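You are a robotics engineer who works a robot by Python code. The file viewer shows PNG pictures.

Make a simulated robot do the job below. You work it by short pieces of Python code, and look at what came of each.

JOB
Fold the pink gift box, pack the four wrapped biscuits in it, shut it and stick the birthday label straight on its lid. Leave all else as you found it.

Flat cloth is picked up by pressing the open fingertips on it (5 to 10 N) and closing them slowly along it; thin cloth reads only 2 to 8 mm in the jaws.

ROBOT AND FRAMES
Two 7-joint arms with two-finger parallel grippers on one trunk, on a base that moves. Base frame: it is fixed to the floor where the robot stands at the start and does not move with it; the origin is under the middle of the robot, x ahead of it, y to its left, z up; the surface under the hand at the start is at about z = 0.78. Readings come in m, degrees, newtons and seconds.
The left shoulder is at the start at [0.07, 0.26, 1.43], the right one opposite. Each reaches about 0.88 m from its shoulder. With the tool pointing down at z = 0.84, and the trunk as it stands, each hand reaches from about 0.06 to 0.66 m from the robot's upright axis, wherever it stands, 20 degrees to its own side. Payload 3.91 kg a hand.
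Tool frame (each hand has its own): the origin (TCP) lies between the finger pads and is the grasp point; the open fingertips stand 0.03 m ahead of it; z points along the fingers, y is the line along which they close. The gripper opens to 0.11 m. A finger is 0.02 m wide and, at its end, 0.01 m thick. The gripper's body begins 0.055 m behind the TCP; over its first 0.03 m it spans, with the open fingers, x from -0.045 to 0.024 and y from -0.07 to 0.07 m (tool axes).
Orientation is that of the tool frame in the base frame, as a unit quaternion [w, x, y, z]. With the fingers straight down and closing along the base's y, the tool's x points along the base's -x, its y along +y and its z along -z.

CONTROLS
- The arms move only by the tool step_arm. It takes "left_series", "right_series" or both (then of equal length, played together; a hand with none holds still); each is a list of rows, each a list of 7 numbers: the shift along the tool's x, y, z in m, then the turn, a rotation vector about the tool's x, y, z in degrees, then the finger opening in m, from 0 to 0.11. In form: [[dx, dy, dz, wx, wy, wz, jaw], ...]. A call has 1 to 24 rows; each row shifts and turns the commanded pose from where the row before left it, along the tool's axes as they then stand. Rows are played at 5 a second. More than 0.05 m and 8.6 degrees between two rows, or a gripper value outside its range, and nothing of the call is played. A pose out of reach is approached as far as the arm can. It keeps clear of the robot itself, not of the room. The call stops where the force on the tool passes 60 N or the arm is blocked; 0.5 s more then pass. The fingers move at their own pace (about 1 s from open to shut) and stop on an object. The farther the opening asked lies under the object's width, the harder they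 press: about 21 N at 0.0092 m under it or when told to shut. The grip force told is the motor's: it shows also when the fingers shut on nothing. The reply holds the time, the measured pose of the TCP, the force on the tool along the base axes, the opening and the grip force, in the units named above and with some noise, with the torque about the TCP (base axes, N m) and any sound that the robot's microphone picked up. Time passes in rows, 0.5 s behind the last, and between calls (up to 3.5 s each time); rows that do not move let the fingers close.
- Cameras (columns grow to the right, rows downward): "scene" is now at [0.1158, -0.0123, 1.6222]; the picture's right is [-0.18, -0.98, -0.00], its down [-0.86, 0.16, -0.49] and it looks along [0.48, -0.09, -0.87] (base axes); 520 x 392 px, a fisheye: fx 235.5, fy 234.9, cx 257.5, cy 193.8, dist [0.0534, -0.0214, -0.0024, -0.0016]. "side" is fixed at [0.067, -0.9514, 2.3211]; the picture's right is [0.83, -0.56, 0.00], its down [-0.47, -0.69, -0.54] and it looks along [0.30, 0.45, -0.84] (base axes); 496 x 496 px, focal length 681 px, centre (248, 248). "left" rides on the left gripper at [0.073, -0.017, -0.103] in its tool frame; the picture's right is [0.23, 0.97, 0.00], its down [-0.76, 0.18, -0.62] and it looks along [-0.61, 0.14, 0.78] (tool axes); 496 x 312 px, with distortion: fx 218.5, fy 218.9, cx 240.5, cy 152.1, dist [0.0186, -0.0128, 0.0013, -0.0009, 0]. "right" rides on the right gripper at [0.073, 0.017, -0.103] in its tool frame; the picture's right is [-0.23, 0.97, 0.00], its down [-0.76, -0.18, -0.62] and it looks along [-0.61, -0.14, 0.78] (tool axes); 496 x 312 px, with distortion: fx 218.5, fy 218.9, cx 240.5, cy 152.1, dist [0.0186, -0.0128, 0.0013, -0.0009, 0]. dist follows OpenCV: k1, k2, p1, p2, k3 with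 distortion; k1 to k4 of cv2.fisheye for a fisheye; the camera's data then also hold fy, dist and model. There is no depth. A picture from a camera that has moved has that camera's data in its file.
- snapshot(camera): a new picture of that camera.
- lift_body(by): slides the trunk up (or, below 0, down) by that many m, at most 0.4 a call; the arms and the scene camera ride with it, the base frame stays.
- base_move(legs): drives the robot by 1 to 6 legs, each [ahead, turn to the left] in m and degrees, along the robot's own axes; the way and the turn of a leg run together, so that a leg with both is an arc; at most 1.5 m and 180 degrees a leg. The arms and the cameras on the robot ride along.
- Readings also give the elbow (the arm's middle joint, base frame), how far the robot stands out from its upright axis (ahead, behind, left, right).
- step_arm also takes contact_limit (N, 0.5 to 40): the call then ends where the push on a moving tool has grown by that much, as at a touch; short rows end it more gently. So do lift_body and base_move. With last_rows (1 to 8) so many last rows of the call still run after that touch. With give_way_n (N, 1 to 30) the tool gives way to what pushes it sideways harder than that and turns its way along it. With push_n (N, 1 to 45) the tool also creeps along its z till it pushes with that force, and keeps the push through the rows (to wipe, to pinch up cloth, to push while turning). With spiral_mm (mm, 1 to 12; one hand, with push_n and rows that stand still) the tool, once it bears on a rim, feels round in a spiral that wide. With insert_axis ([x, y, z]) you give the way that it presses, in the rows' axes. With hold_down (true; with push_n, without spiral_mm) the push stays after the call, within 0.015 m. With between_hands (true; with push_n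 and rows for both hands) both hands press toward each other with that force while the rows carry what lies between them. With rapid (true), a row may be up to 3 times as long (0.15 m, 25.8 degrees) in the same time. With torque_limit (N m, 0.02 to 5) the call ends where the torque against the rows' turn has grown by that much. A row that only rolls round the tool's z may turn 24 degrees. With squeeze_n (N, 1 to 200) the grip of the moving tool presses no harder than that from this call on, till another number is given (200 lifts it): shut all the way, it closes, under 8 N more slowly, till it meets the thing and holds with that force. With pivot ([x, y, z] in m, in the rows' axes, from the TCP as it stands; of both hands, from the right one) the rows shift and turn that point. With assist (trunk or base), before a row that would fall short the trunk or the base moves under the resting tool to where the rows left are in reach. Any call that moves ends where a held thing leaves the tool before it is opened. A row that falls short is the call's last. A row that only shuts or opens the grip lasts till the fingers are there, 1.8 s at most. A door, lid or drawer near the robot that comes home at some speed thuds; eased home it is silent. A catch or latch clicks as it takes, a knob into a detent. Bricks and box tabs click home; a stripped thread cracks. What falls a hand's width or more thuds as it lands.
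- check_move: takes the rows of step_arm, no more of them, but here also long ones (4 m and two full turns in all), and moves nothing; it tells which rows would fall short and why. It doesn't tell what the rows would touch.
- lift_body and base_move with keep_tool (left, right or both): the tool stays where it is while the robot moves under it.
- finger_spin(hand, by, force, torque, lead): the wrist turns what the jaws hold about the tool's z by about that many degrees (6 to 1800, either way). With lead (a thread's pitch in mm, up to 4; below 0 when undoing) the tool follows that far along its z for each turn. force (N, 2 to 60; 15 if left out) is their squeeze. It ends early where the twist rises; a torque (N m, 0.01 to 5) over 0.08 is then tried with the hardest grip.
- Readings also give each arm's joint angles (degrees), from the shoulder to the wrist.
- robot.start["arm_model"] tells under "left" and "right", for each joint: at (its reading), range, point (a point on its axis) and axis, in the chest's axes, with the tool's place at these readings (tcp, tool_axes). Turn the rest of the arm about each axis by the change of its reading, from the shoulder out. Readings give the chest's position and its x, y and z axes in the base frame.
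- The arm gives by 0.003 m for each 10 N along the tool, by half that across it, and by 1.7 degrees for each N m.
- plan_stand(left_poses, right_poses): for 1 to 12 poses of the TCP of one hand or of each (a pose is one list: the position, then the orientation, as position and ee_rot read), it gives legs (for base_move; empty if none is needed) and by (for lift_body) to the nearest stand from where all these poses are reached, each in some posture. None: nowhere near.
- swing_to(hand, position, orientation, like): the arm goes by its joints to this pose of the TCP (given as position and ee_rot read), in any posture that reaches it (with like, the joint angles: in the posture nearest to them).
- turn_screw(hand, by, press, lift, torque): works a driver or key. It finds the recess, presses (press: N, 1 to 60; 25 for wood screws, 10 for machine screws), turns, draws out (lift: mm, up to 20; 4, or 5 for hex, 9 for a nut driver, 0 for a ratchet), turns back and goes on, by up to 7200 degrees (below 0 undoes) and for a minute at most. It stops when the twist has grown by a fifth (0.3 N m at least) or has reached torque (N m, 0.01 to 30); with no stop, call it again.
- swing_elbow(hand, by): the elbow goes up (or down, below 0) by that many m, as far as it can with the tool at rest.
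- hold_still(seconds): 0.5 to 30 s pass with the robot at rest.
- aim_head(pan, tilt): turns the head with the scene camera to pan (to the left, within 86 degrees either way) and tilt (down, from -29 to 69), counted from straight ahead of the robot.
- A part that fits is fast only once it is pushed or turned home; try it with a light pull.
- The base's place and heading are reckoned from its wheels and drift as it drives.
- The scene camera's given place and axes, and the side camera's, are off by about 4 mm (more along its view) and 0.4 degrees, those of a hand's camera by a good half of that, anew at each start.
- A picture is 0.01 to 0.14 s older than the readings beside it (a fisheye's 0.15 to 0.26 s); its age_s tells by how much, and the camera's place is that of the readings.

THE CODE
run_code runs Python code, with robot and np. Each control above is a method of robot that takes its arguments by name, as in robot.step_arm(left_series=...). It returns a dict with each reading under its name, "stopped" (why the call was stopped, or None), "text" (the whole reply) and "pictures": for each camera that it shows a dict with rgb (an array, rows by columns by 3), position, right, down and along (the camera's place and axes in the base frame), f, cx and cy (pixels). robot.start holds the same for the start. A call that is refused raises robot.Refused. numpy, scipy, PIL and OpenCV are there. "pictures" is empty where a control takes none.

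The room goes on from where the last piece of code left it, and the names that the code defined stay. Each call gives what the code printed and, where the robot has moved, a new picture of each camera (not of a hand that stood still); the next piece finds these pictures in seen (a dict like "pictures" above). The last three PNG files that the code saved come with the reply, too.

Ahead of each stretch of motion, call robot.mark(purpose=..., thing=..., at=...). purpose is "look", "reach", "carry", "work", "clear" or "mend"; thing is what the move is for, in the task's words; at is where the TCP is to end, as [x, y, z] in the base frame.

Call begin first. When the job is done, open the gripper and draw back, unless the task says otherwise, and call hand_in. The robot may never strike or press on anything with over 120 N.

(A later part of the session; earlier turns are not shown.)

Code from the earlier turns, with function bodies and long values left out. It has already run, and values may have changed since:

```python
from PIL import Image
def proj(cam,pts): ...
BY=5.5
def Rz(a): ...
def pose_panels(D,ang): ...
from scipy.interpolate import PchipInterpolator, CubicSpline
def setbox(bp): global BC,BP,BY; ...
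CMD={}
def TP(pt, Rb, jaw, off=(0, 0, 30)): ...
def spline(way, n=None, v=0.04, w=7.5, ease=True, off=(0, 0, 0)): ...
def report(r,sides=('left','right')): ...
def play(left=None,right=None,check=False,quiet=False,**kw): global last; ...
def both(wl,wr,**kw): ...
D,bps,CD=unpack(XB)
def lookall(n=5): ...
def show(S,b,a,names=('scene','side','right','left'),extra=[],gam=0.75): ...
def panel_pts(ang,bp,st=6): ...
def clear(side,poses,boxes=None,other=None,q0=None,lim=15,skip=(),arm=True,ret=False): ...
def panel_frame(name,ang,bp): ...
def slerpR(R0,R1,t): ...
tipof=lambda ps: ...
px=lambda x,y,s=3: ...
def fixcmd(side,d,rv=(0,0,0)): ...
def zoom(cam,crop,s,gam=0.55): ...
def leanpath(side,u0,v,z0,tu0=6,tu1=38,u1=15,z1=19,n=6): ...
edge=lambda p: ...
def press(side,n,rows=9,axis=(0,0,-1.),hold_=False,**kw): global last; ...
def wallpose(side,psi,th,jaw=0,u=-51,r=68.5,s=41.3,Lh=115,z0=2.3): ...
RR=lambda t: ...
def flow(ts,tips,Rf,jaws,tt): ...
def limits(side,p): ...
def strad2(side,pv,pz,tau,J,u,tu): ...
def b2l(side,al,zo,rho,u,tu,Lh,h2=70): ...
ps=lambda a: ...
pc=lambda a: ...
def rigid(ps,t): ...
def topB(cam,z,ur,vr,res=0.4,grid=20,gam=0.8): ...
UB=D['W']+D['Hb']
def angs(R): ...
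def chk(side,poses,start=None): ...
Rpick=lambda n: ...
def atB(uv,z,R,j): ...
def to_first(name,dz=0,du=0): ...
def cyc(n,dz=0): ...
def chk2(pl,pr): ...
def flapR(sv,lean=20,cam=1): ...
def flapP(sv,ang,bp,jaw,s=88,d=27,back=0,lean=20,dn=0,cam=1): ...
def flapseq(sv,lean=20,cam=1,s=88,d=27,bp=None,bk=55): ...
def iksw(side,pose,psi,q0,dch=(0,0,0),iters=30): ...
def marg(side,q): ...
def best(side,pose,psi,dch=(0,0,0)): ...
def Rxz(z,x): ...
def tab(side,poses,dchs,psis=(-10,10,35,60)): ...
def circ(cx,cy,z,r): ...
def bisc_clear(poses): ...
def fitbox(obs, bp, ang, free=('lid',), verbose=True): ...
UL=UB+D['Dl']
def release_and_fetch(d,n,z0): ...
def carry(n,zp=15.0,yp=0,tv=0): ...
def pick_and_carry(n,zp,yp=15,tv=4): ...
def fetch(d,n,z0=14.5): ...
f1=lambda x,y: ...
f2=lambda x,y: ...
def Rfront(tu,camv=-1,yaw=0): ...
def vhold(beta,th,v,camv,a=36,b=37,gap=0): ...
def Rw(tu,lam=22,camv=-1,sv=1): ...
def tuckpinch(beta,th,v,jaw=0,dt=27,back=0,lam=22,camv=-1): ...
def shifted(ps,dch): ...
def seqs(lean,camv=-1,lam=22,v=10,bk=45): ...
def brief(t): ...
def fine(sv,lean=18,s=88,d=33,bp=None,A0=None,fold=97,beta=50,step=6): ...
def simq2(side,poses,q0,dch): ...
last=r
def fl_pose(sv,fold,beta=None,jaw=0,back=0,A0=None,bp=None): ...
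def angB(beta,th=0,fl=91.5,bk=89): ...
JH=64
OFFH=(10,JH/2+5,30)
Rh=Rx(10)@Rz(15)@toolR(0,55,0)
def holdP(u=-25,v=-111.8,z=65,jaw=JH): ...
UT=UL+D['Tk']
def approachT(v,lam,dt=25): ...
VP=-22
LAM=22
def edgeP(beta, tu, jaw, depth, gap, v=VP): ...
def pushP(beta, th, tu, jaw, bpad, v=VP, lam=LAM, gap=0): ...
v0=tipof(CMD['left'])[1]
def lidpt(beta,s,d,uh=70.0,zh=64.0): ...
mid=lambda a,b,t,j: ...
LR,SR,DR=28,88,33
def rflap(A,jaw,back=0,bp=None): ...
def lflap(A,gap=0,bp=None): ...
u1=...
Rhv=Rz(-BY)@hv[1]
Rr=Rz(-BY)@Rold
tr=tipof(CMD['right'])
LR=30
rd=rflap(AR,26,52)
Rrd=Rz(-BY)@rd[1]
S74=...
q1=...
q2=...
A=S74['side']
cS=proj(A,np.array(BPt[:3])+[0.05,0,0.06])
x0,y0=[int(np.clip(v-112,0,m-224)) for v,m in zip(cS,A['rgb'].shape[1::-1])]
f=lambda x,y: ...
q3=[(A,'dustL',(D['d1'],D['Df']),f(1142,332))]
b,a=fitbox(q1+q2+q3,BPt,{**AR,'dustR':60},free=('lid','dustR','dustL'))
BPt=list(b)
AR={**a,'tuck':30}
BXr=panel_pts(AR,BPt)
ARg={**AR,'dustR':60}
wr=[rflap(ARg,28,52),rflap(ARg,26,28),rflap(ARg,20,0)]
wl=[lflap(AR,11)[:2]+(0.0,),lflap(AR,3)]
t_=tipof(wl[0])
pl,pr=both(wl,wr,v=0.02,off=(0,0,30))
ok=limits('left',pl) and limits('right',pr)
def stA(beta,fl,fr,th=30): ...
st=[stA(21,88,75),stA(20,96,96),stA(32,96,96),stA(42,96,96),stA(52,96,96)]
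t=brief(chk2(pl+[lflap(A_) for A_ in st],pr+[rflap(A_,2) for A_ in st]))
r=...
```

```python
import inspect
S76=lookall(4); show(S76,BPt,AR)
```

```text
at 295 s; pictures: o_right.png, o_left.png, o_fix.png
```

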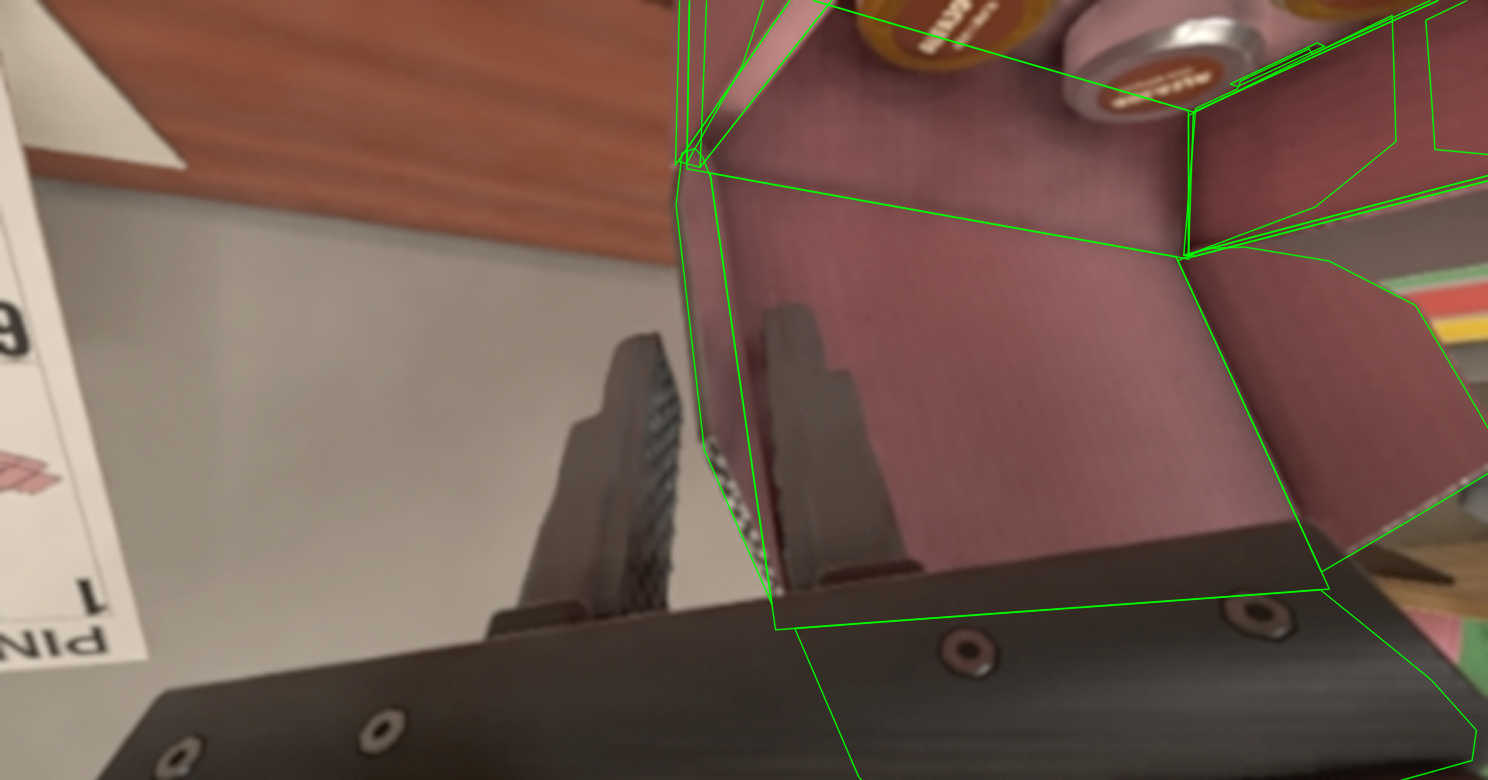

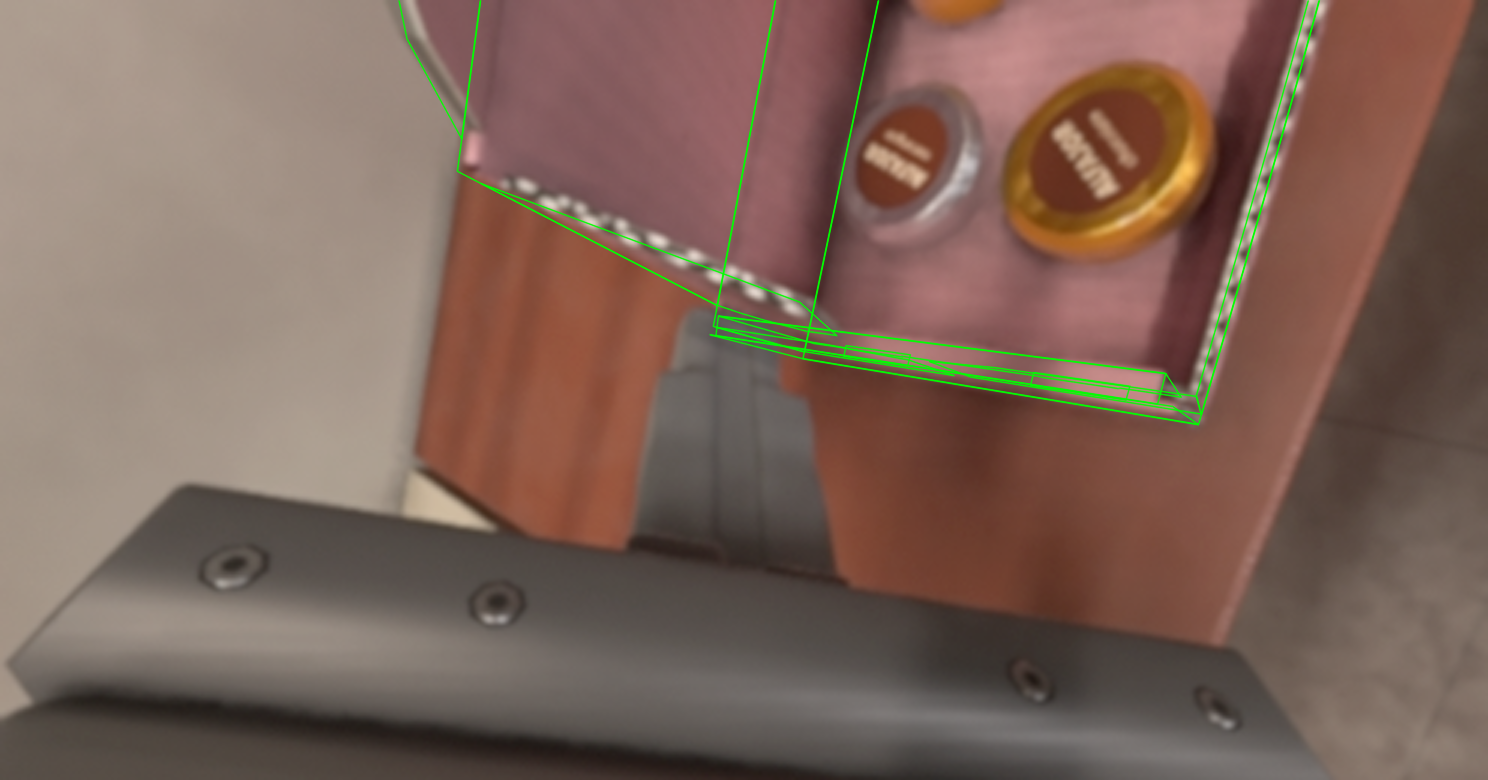

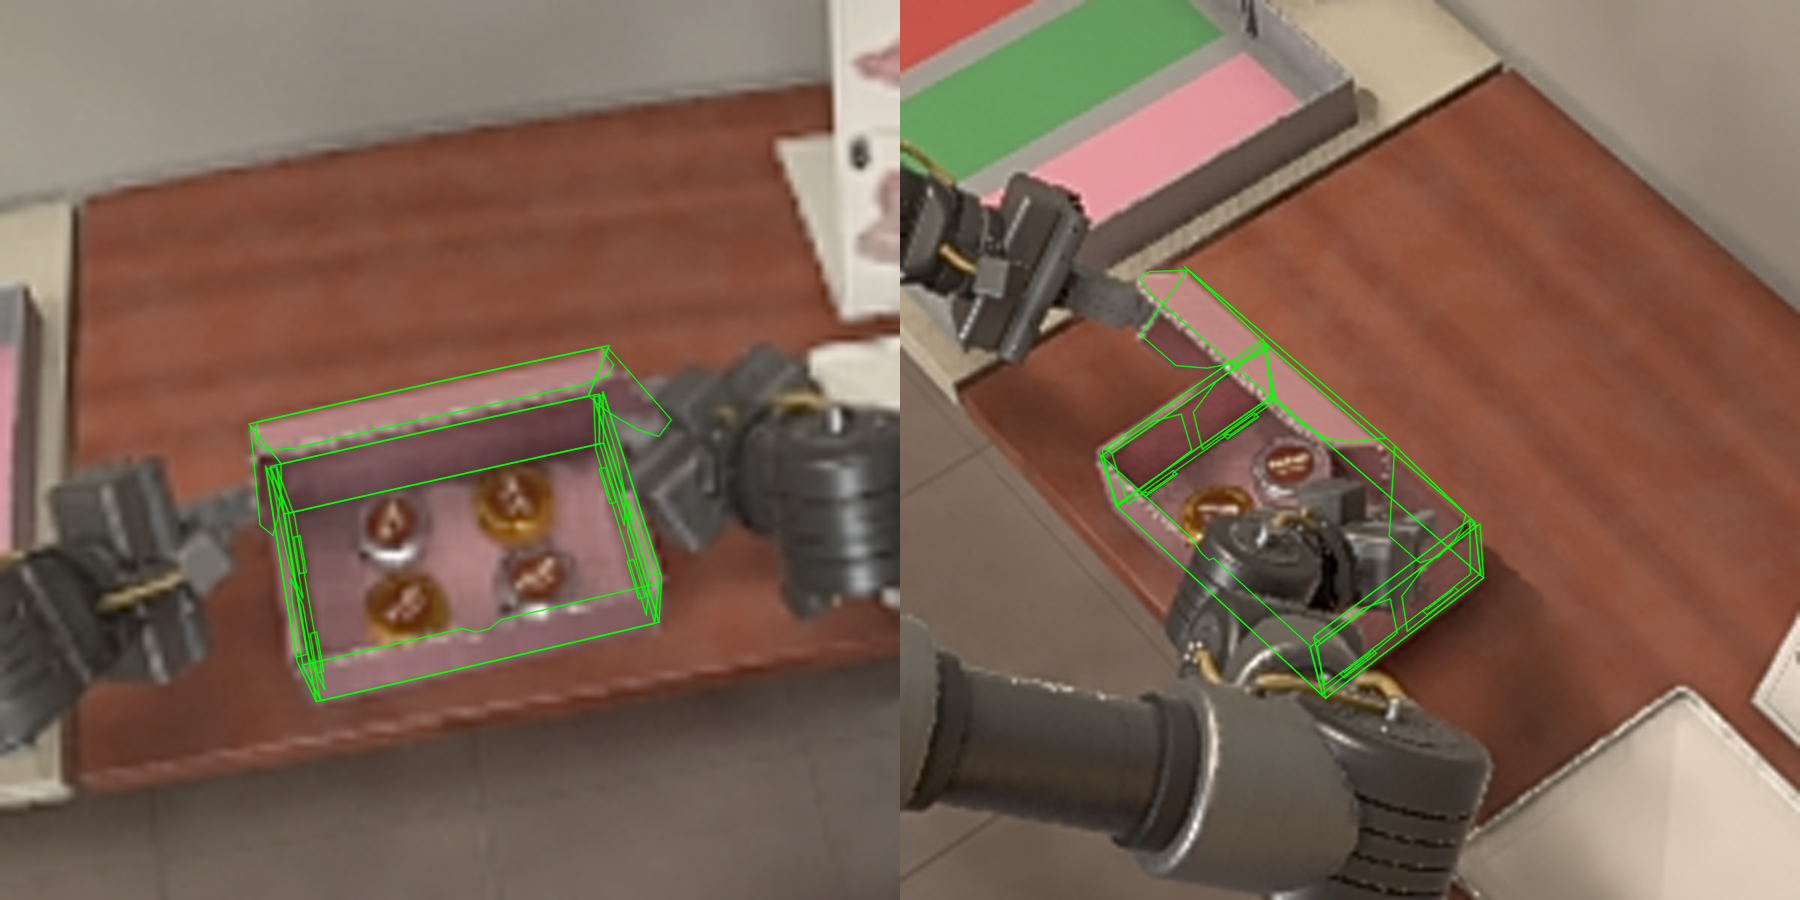

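```python
print(UB,UL,UT,LR,SR,DR,VP,LAM,JH,OFFH,Rh)
report(last)
```

```text
134.9279287853268 273.40238336510896 330.8771530024709 30 88 33 -22 22 64 (10, 37.0, 30) [[-0.55403229 -0.25881905  0.79124012]
 [-0.00395292  0.95125124  0.30839171]
 [-0.83248579  0.16773126 -0.528047  ]]
t 295.1 stopped: None
  left tip [  4.5 121.9 131.4] err [ 1.3 -0.5 -1.8] [ 0.2  0.2 -0.2] F [-0.3  0.2 -0.1] T [-0.01  0.    0.02] gap 0.0 16.9 q [ 25  33 -60  95  -6 -30 160]
  right tip [   8.3 -120.3  131.7] err [ 0.6 -1.4 -1.4] [ 0.  -0.2  0.1] F [0.1 0.1 0. ] T [ 0.   -0.04  0.01] gap 0.0202 0.0 q [  55   32 -110   94   14  -44   65]
  > left joints allow a turn about the tool's z of: [360.0, -60.0]
  > right joints allow a turn about the tool's z of: [190.0, -260.0]
  > stops so far: 1, the hardest at 81 N
at 295 s; pictures: none, as the robot has not moved
```

```python
st=[(23,84,66),(21,89,77),(20,94,88),(21,96,96),(26,96,96),(32,96,96),(38,96,96)]
wl=[lflap(stA(*s)) for s in st]; wr=[rflap(stA(*s),0) for s in st]
for s,a,b in zip(st,wl,wr): print(s,np.round(tipof(a),1),np.round(tipof(b),1))
# interpolate in state space so that both hands keep in step
def states(st,n):
    st=np.array(st,float); d=np.r_[0,np.cumsum(np.maximum(np.abs(np.diff(st[:,0]))*1.6,np.abs(np.diff(st[:,2])))+1e-6)]
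    f=PchipInterpolator(d,st); wt=np.ones(n); wt[0]=.5; wt[-1]=.4; wt[-2]=.8
    return f(np.cumsum(wt)/wt.sum()*d[-1])
ss=states([(24.2,81.2,60)]+st,18)
pl=[lflap(stA(*s)) for s in ss]; pr=[rflap(stA(*s),0) for s in ss]
print(limits('left',pl),limits('right',pr))
play(pl,pr,check=True)
def bx(i): 
    return panel_pts(stA(*ss[i]),BPt)
clear('left',pl,bx,other=pr); clear('right',pr,bx,other=pl);
```

```text
(23, 84, 66) [  3.6 117.3 134.2] [   7.6 -115.9  133.7]
(21, 89, 77) [  5.  113.5 136. ] [   8.2 -109.9  135.1]
(20, 94, 88) [  5.4 110.6 136.8] [   8.6 -103.7  135.9]
(21, 96, 96) [  3.9 109.6 135.6] [  7.6 -99.1 134.9]
(26, 96, 96) [ -2.  109.6 129.6] [  1.7 -99.1 129.2]
(32, 96, 96) [ -8.4 109.6 121.7] [ -4.7 -99.1 121.7]
(38, 96, 96) [-14.  109.6 113.3] [-10.3 -99.1 113.6]
left 18 rows, max step 0.006 m 2.8 deg
right 18 rows, max step 0.006 m 4.8 deg
True True
18 rows: every row is in reach
left 18 rows; near: f+/dustL 1@4, f-/dustL 2@5, F+/dustL 9@0, F-/dustL 10@5
   q end [ -3   5 -11  90 -20 -20 108] min margin 17 max err 0.0000
right 18 rows; near: f-/dustR -1@2, F-/dustR -1@2, f+/dustR 1@0, F+/dustR 1@0, body/tuck 8@11
   q end [ 22  14 -82  80  60 -38  36] min margin 24 max err 0.0000
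at 295 s; pictures: scene, side
```

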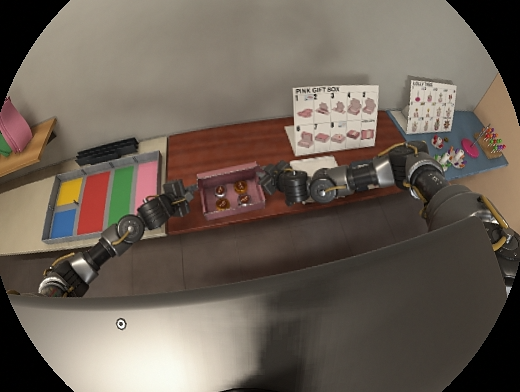

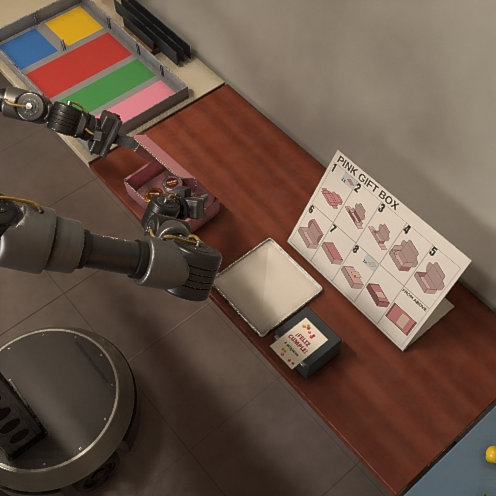

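```python
robot.mark(purpose='work',thing='pink gift box (fold dust flaps in, bring lid forward)',at=[float(x) for x in pr[-1][0]])
p0=(CMD['right'][0],CMD['right'][1],0.0)
r=play([lflap(AR,1.5)]+pl,[p0]+pr,contact_limit=14)
S77=lookall(4); A77=stA(38,96,96); show(S77,BPt,A77)
```

```text
t 299.4 stopped: None
  left tip [-11.8 109.8 111.7] err [ 2.2  0.  -1.5] [-0.   0.2  0.3] F [-0.2  2.2  0. ] T [0.02 0.05 0.07] gap 0.0 16.3 q [  9  24 -47  90   6 -18 131]
  right tip [ -9.1 -98.4 113. ] err [ 1.2  0.7 -0.7] [-0.2 -0.2 -0.1] F [ 1.5 -0.5  1.7] T [-0.15 -0.1  -0.09] gap 0.0024 21.4 q [  50   11 -134   76   69  -68   73]
  > left joints allow a turn about the tool's z of: [350.0, -80.0]
  > right joints allow a turn about the tool's z of: [170.0, -260.0]
  > stops so far: 1, the hardest at 81 N
at 299 s; pictures: scene, right, left, side, o_right.png, o_left.png, o_fix.png
```

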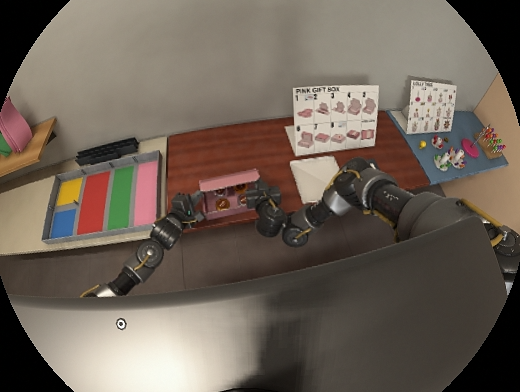

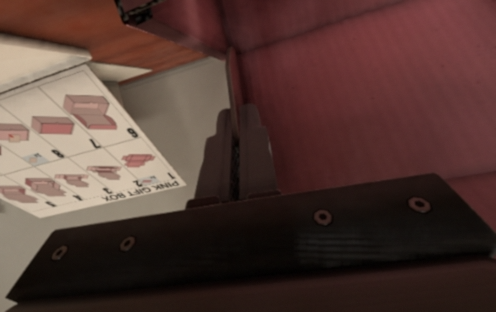

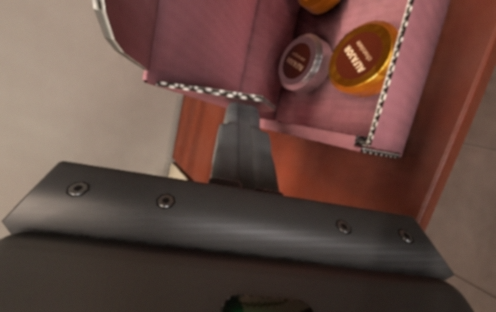

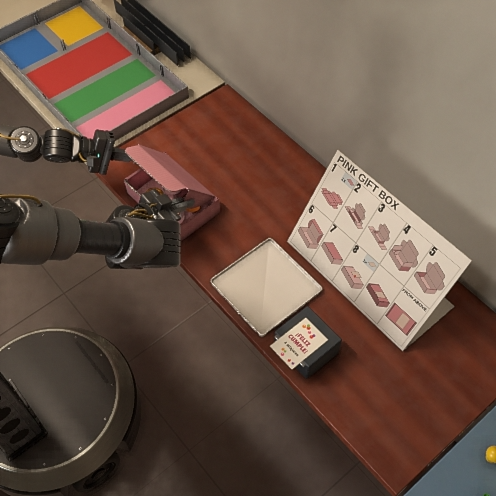

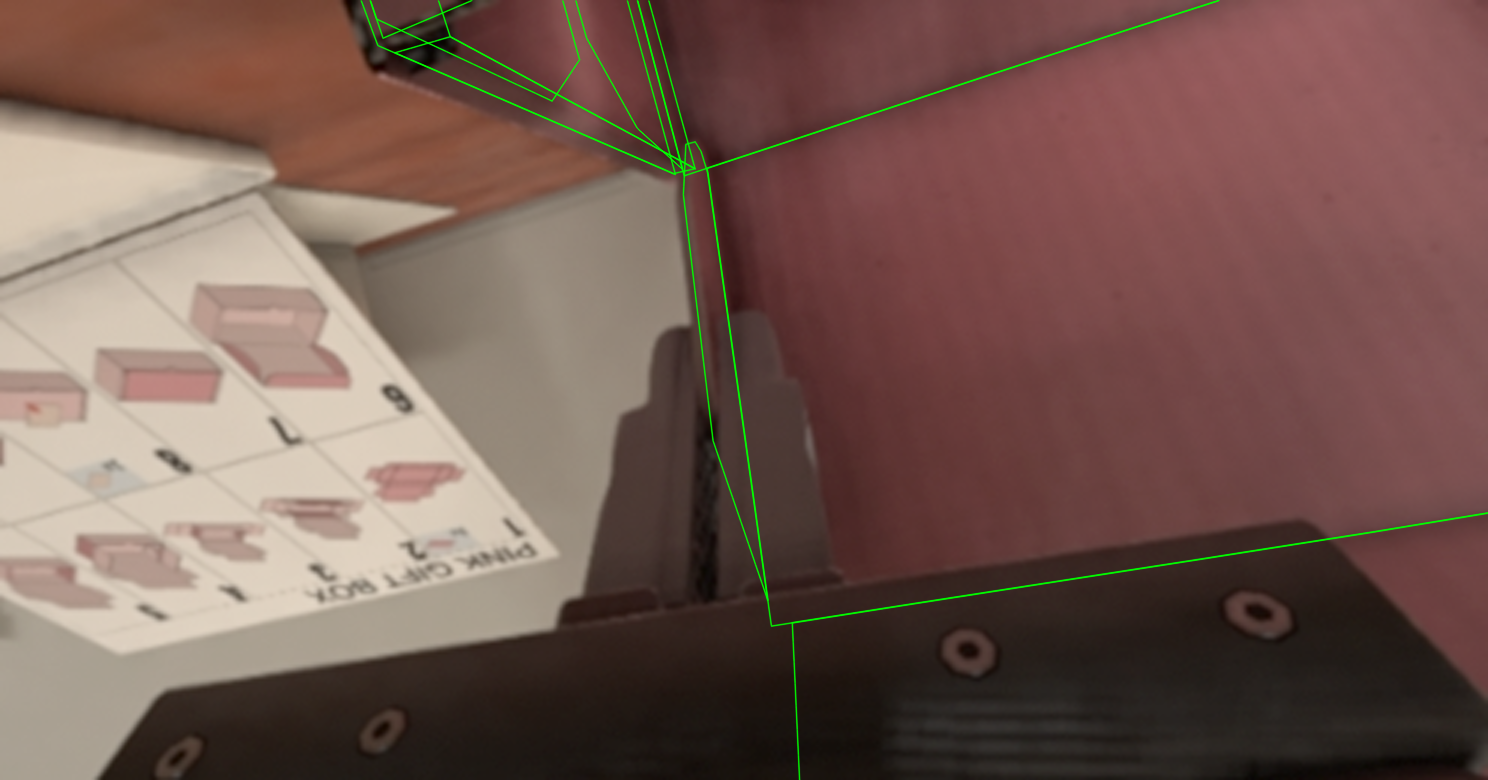

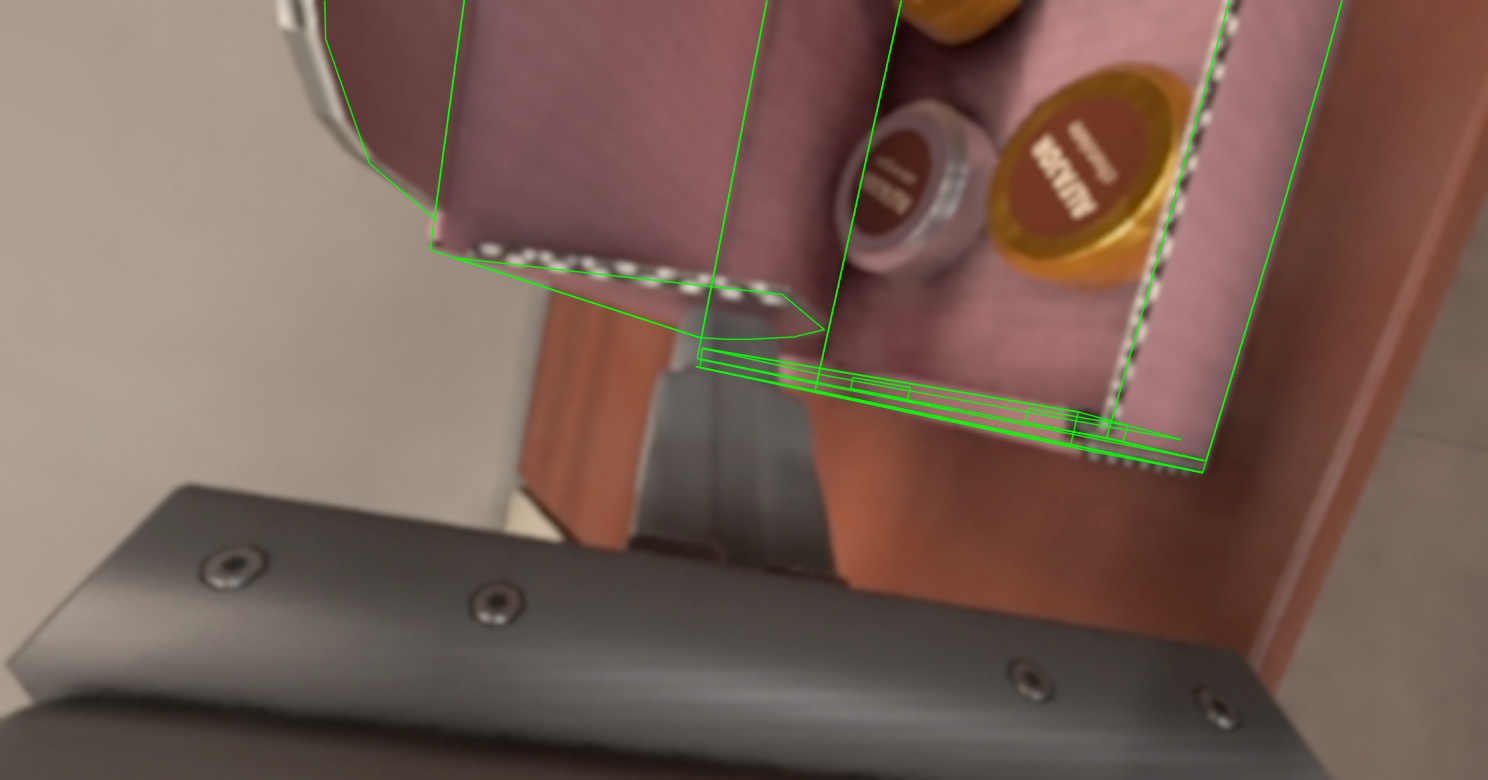

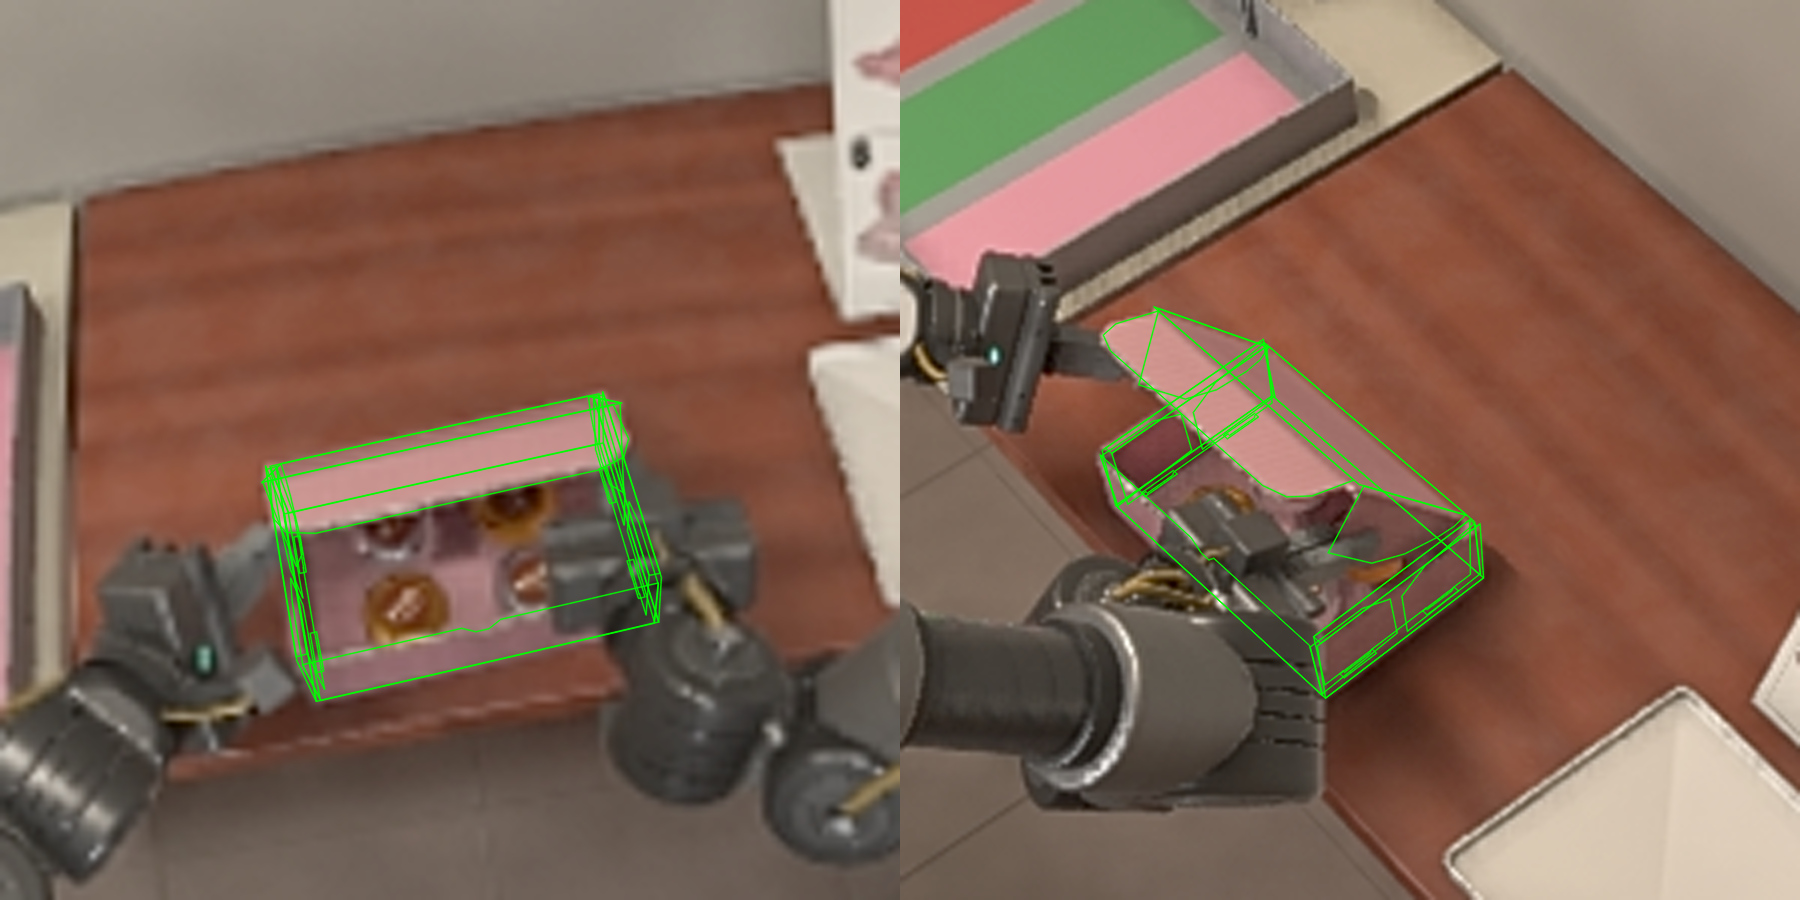

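```python
def vP(beta,th,tu=35,jaw=47,bpad=38,v=VP,lam=LAM,gap=0):
    # lower fingertip on the tuck's outer face
    R=Rw(tu,lam); up=1 if R[2,1]*np.sin(np.radians(tu))+R[0,1]*np.cos(np.radians(tu))>0 else -1
    lo=-up
    a=np.radians(beta+th); t=np.array([-np.sin(a),0,np.cos(a)]); n=np.array([np.cos(a),0,np.sin(a)]); h=lidpt(beta,138.5,0); h=np.array([h[0],v,h[1]])
    pad=np.array([0,lo*jaw/2,30.]); C=np.array([(x,lo*(jaw/2+y),z) for x in (-10,10) for y,z in ((0,30),(6,30),(8.5,28.5),(9.5,26))])
    lift=-((C-pad)@R.T@n).min()
    return TP(h+t*bpad+n*(1.5+lift+gap),R,jaw,off=pad)
print(np.round(Rz(-BY)@CMD['right'][1],2))
sA=states([(38,96,96),(44,96,96),(52,96,96)],5)
plA=[lflap(stA(*s)) for s in sA]; prA=[rflap(stA(*s),0) for s in sA]
A52=stA(52,92,96,27)
w0=plA[-1]; t0=tipof(w0); print(t0, tipof(vP(52,27,gap=6)))
wB=[TP(t0+[-6,12,22],Rw(68,29),10),TP((-50,112,185),Rw(48,25),36),TP((-58,50,198),Rw(38,22),47),TP((-59,-12,188),Rw(35,22),47),vP(52,27,gap=6)]
plB=spline([w0]+wB,v=0.035)
pl=plA+plB; pr=prA+[prA[-1]]*len(plB)
print(limits('left',pl),limits('right',pr))
bx=lambda i: panel_pts(stA(*sA[i],27) if i<len(sA) else A52,BPt)
clear('left',pl,bx,other=pr,lim=25); clear('right',pr,bx,other=pl,lim=20);
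print(brief(chk2(pl,pr)))
```

```text
[[-0.37  0.08  0.93]
 [ 0.09  0.99 -0.05]
 [-0.92  0.06 -0.38]]
[-23.3173172  109.58970345  91.55166568] [-54.28131475 -22.         184.9692179 ]
left 14 rows, max step 0.043 m 8.4 deg
right 14 rows, max step 0.008 m 3.8 deg
True True
left 14 rows; near: f+/dustL 2@3, f-/dustL 3@2, f+/tuck 5@13, F-/dustL 10@2, f-/lid 11@6, F+/dustL 12@0, F+/tuck 13@13, f+/lid 16@7, F+/stripL 17@4, f+/stripL 17@4, F+/outL 17@4, f+/outL 18@4, F+/inL 18@4, f+/inL 19@4, F+/earfL 19@4, F-/lid 20@6, f+/earfL 21@4, f-/tuck 21@7, f+/other 24@13, F-/tuck 24@6, F+/front 25@4
   q end [  9  -3 -35 103   1 -72 122] min margin 20 max err 0.0000
right 14 rows; near: F-/dustR -1@1, f-/dustR -1@0, f+/dustR 1@4, F+/dustR 1@4, body/tuck 10@2, f-/stripR 18@4, F-/stripR 19@4, f-/inR 19@4, F-/outR 20@4, F-/inR 20@4, f-/outR 20@4
   q end [ 10   5 -62  63  55  -3  33] min margin 10 max err 0.0000
every row is in reach
at 299 s; pictures: scene, side
```

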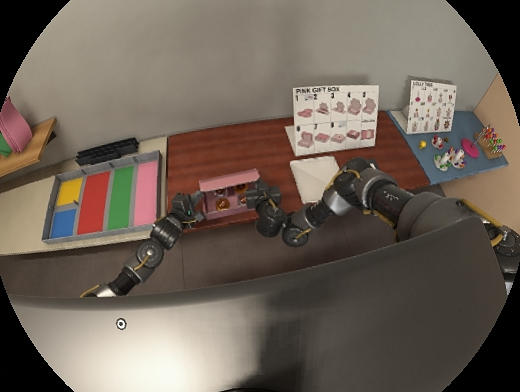

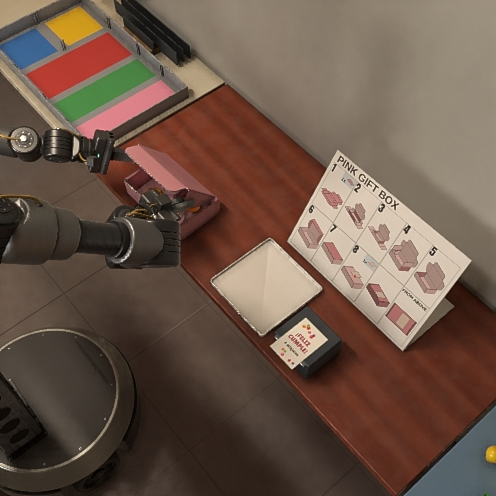

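```python
robot.mark(purpose='work',thing='pink gift box (lower the lid, flaps inside)',at=[float(x) for x in prA[-1][0]])
r=play(plA,prA)
robot.mark(purpose='reach',thing='pink gift box (tuck flap of the lid)',at=[float(x) for x in plB[-1][0]])
r=play(plB,None)
S78=lookall(4); show(S78,BPt,A52)
```

```text
t 300.9 stopped: None
  left tip [-22.6 109.   90.5] err [ 0.6 -0.7 -1. ] [ 0.2 -0.1  0.2] F [ 0.4  2.5 -0.6] T [0.   0.01 0.03] gap 0.0 17.1 q [  6  20 -50  79  18   3 121]
  right tip [-18.2 -99.1  93. ] err [1.6 0.1 0.1] [ 0.1 -0.3 -0.3] F [ 1.5 -1.9  2.6] T [-0.08 -0.07 -0.12] gap 0.0024 21.2 q [  36    5 -131   51   80  -53   70]
  > left joints allow a turn about the tool's z of: [340.0, -90.0]
  > right joints allow a turn about the tool's z of: [160.0, -250.0]
  > stops so far: 1, the hardest at 81 N
t 303.1 stopped: None
  left tip [-52.5 -22.3 182.3] err [ 1.6 -0.4 -2.8] [ 0.2 -0.3  0.3] F [-0.9  0.5 -0.6] T [ 0.02 -0.   -0.01] gap 0.0475 0.0 q [ 16   4 -42 102 -13 -71 146]
  right tip [-18.7 -98.8  93. ] err [ 1.1  0.2 -0. ] [-0.1 -0.4  0. ] F [-0.9  0.1  1.5] T [-0.09 -0.06 -0.05] gap 0.0025 21.4 q [  36    5 -131   51   80  -53   70]
  > left joints allow a turn about the tool's z of: [360.0, -60.0]
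  > stops so far: 1, the hardest at 81 N
at 303 s; pictures: scene, right, left, side, o_right.png, o_left.png, o_fix.png
```

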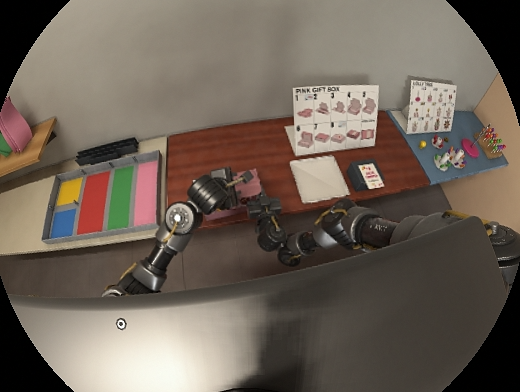

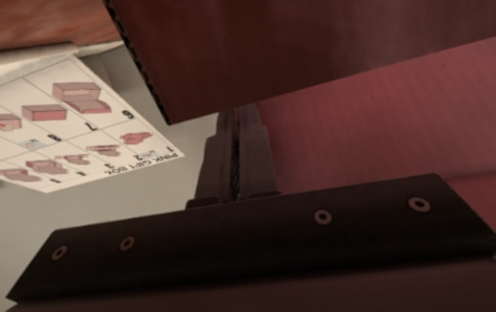

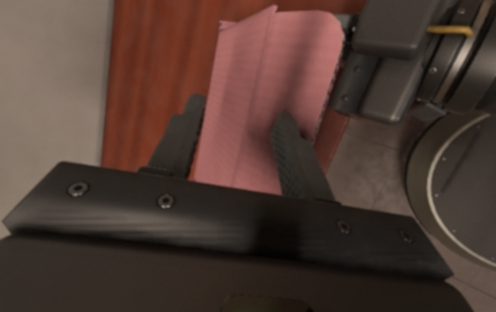

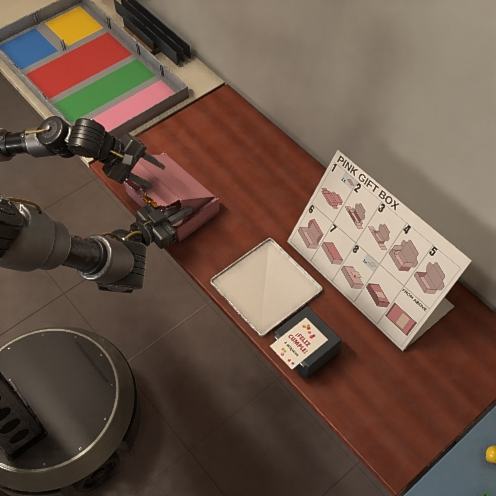

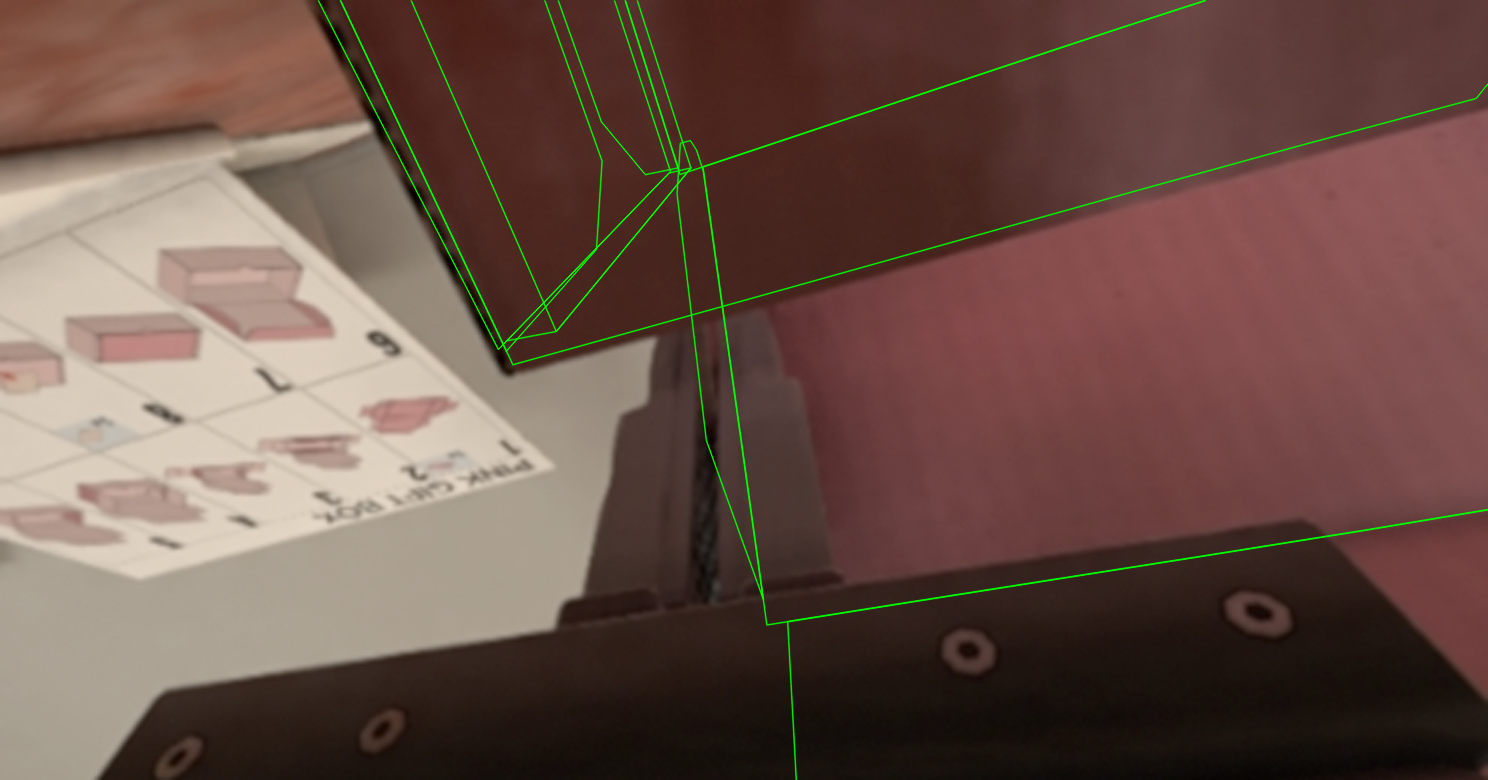

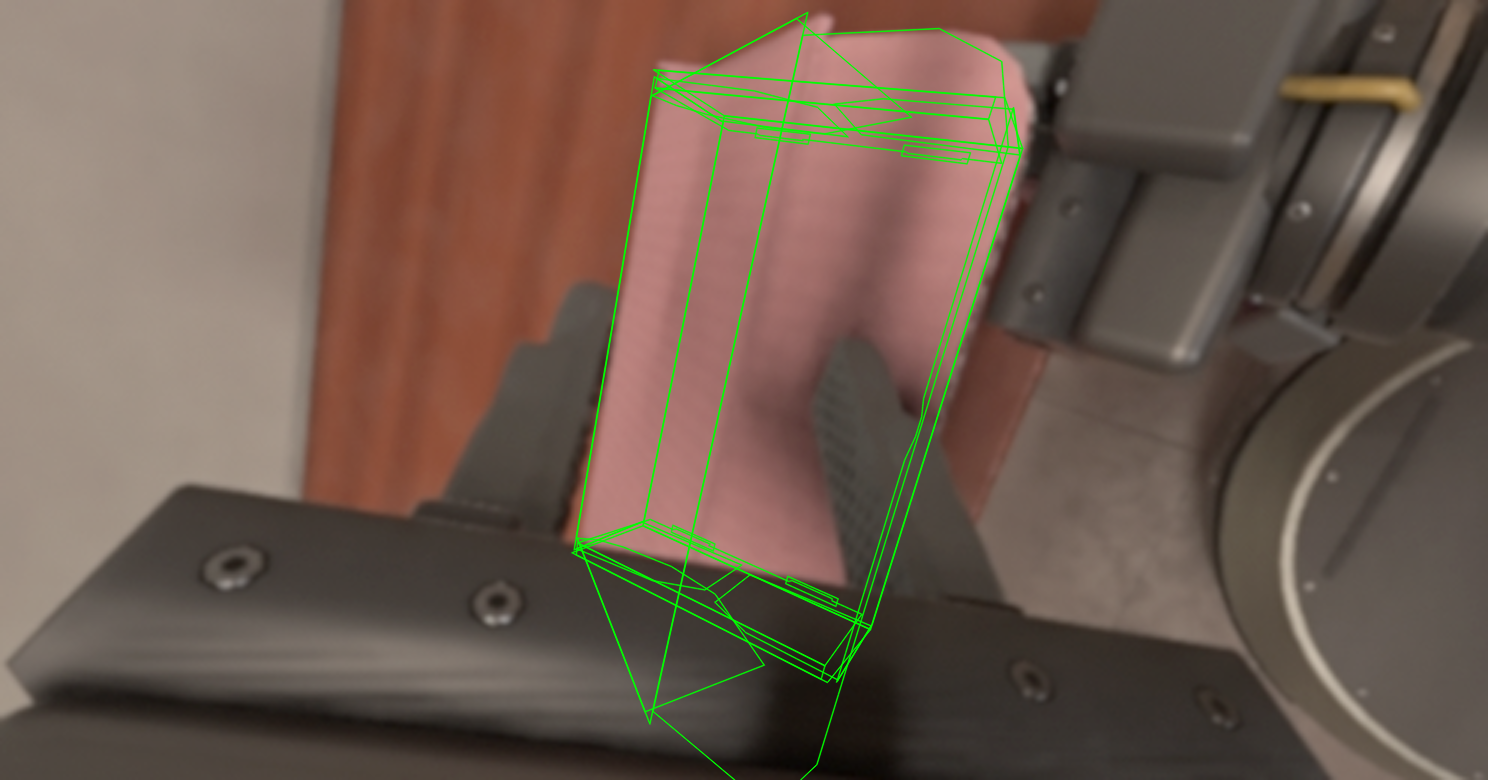

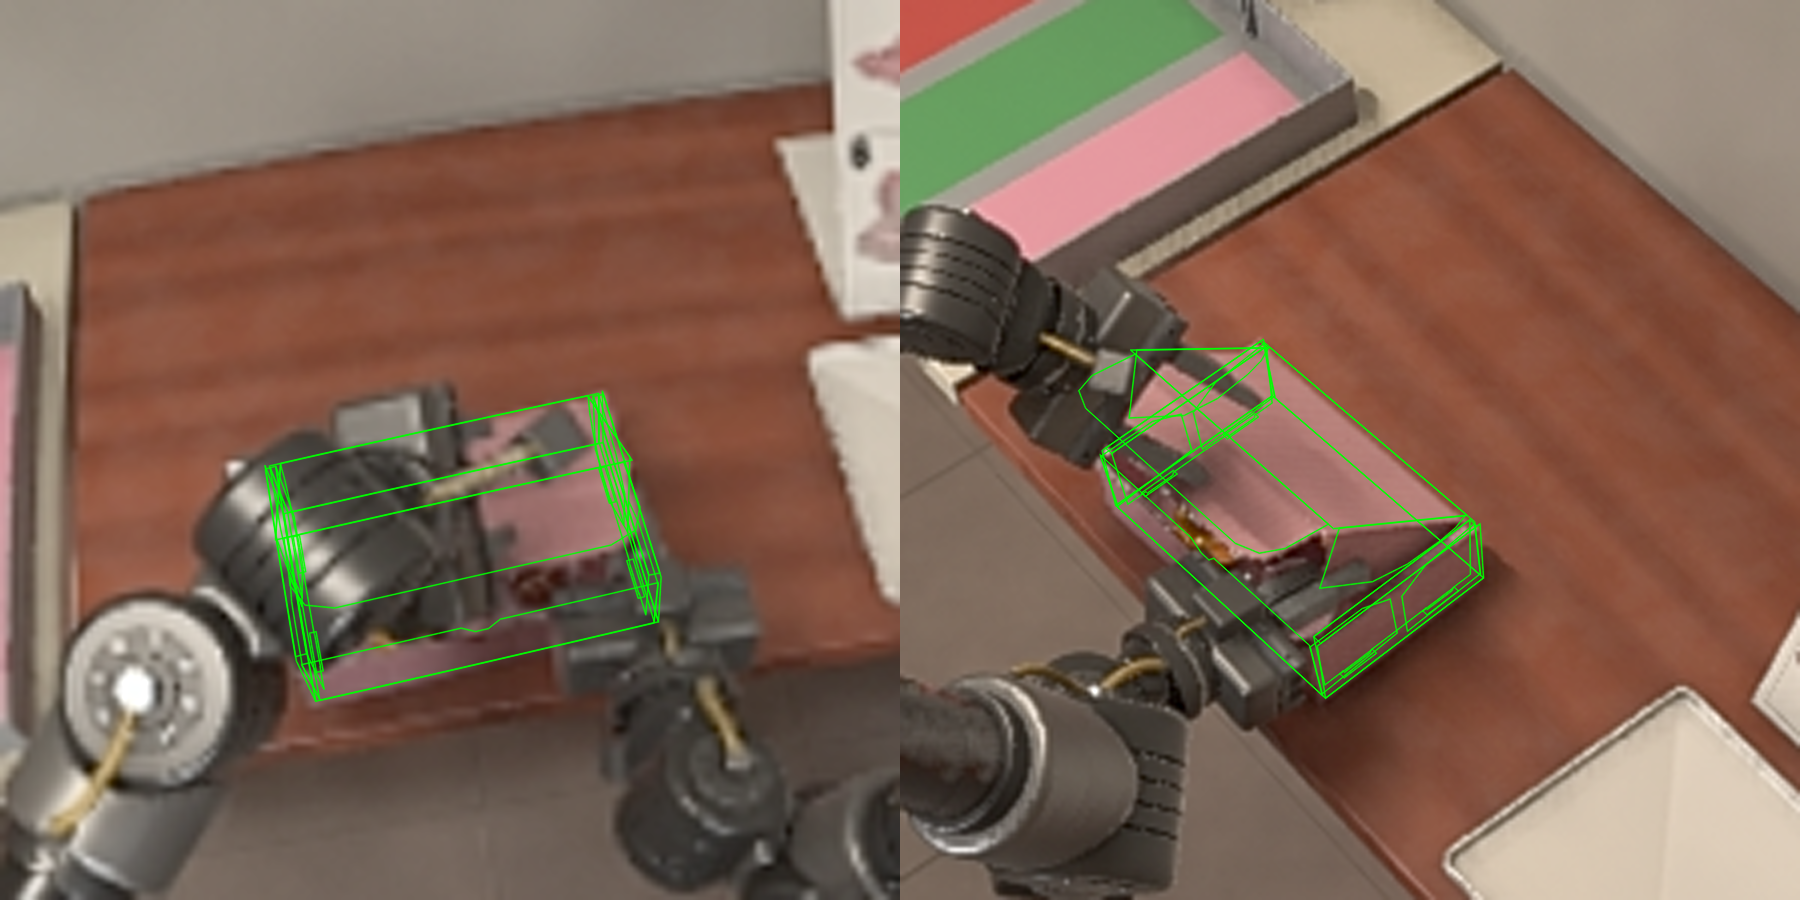

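```python
Image.fromarray(zoom(S78['left'],(200,0,370,130),9,0.8)).save('z1.png')
Image.fromarray(zoom(S78['side'],(115,140,235,250),11,0.7)).save('z2.png')
Image.fromarray(zoom(S78['right'],(80,0,496,160),3.6,0.4)).save('z3.png')
P,T=pose_panels(D,A52)
for n in ['back','lid','tuck','dustR','front']: print(n,P[n][0],P[n][1],P[n][2],np.round(P[n][3],1).tolist())
```

```text
back base (np.float64(71.92792878532678), 0) (0, -1, 0) [[71.9, -110.0], [134.9, -110.0], [134.9, 110.0], [71.9, 110.0]]
lid back (np.float64(134.9279287853268), 0) (0, -1, 0) [[134.9, -102.5], [273.4, -102.5], [273.4, 102.5], [134.9, 102.5]]
tuck lid (np.float64(273.40238336510896), 0) (0, -1, 0) [[273.4, -97.6], [308.9, -97.6], [324.4, -91.1], [330.9, -75.6], [330.9, 75.6], [324.4, 91.1], [308.9, 97.6], [273.4, 97.6]]
dustR lid (0, -102.5) (-1, 0, 0) [[136.9, -102.5], [138.9, -113.0], [146.9, -124.0], [167.9, -143.0], [195.0, -155.9], [248.7, -155.9], [267.6, -102.5]]
front base (np.float64(-71.92792878532678), 0) (0, 1, 0) [[-71.9, -110.0], [-134.8, -110.0], [-134.8, -12.0], [-124.8, -4.0], [-124.8, 4.0], [-134.8, 12.0], [-134.8, 110.0], [-71.9, 110.0]]
at 303 s; pictures: z1.png, z2.png, z3.png
```

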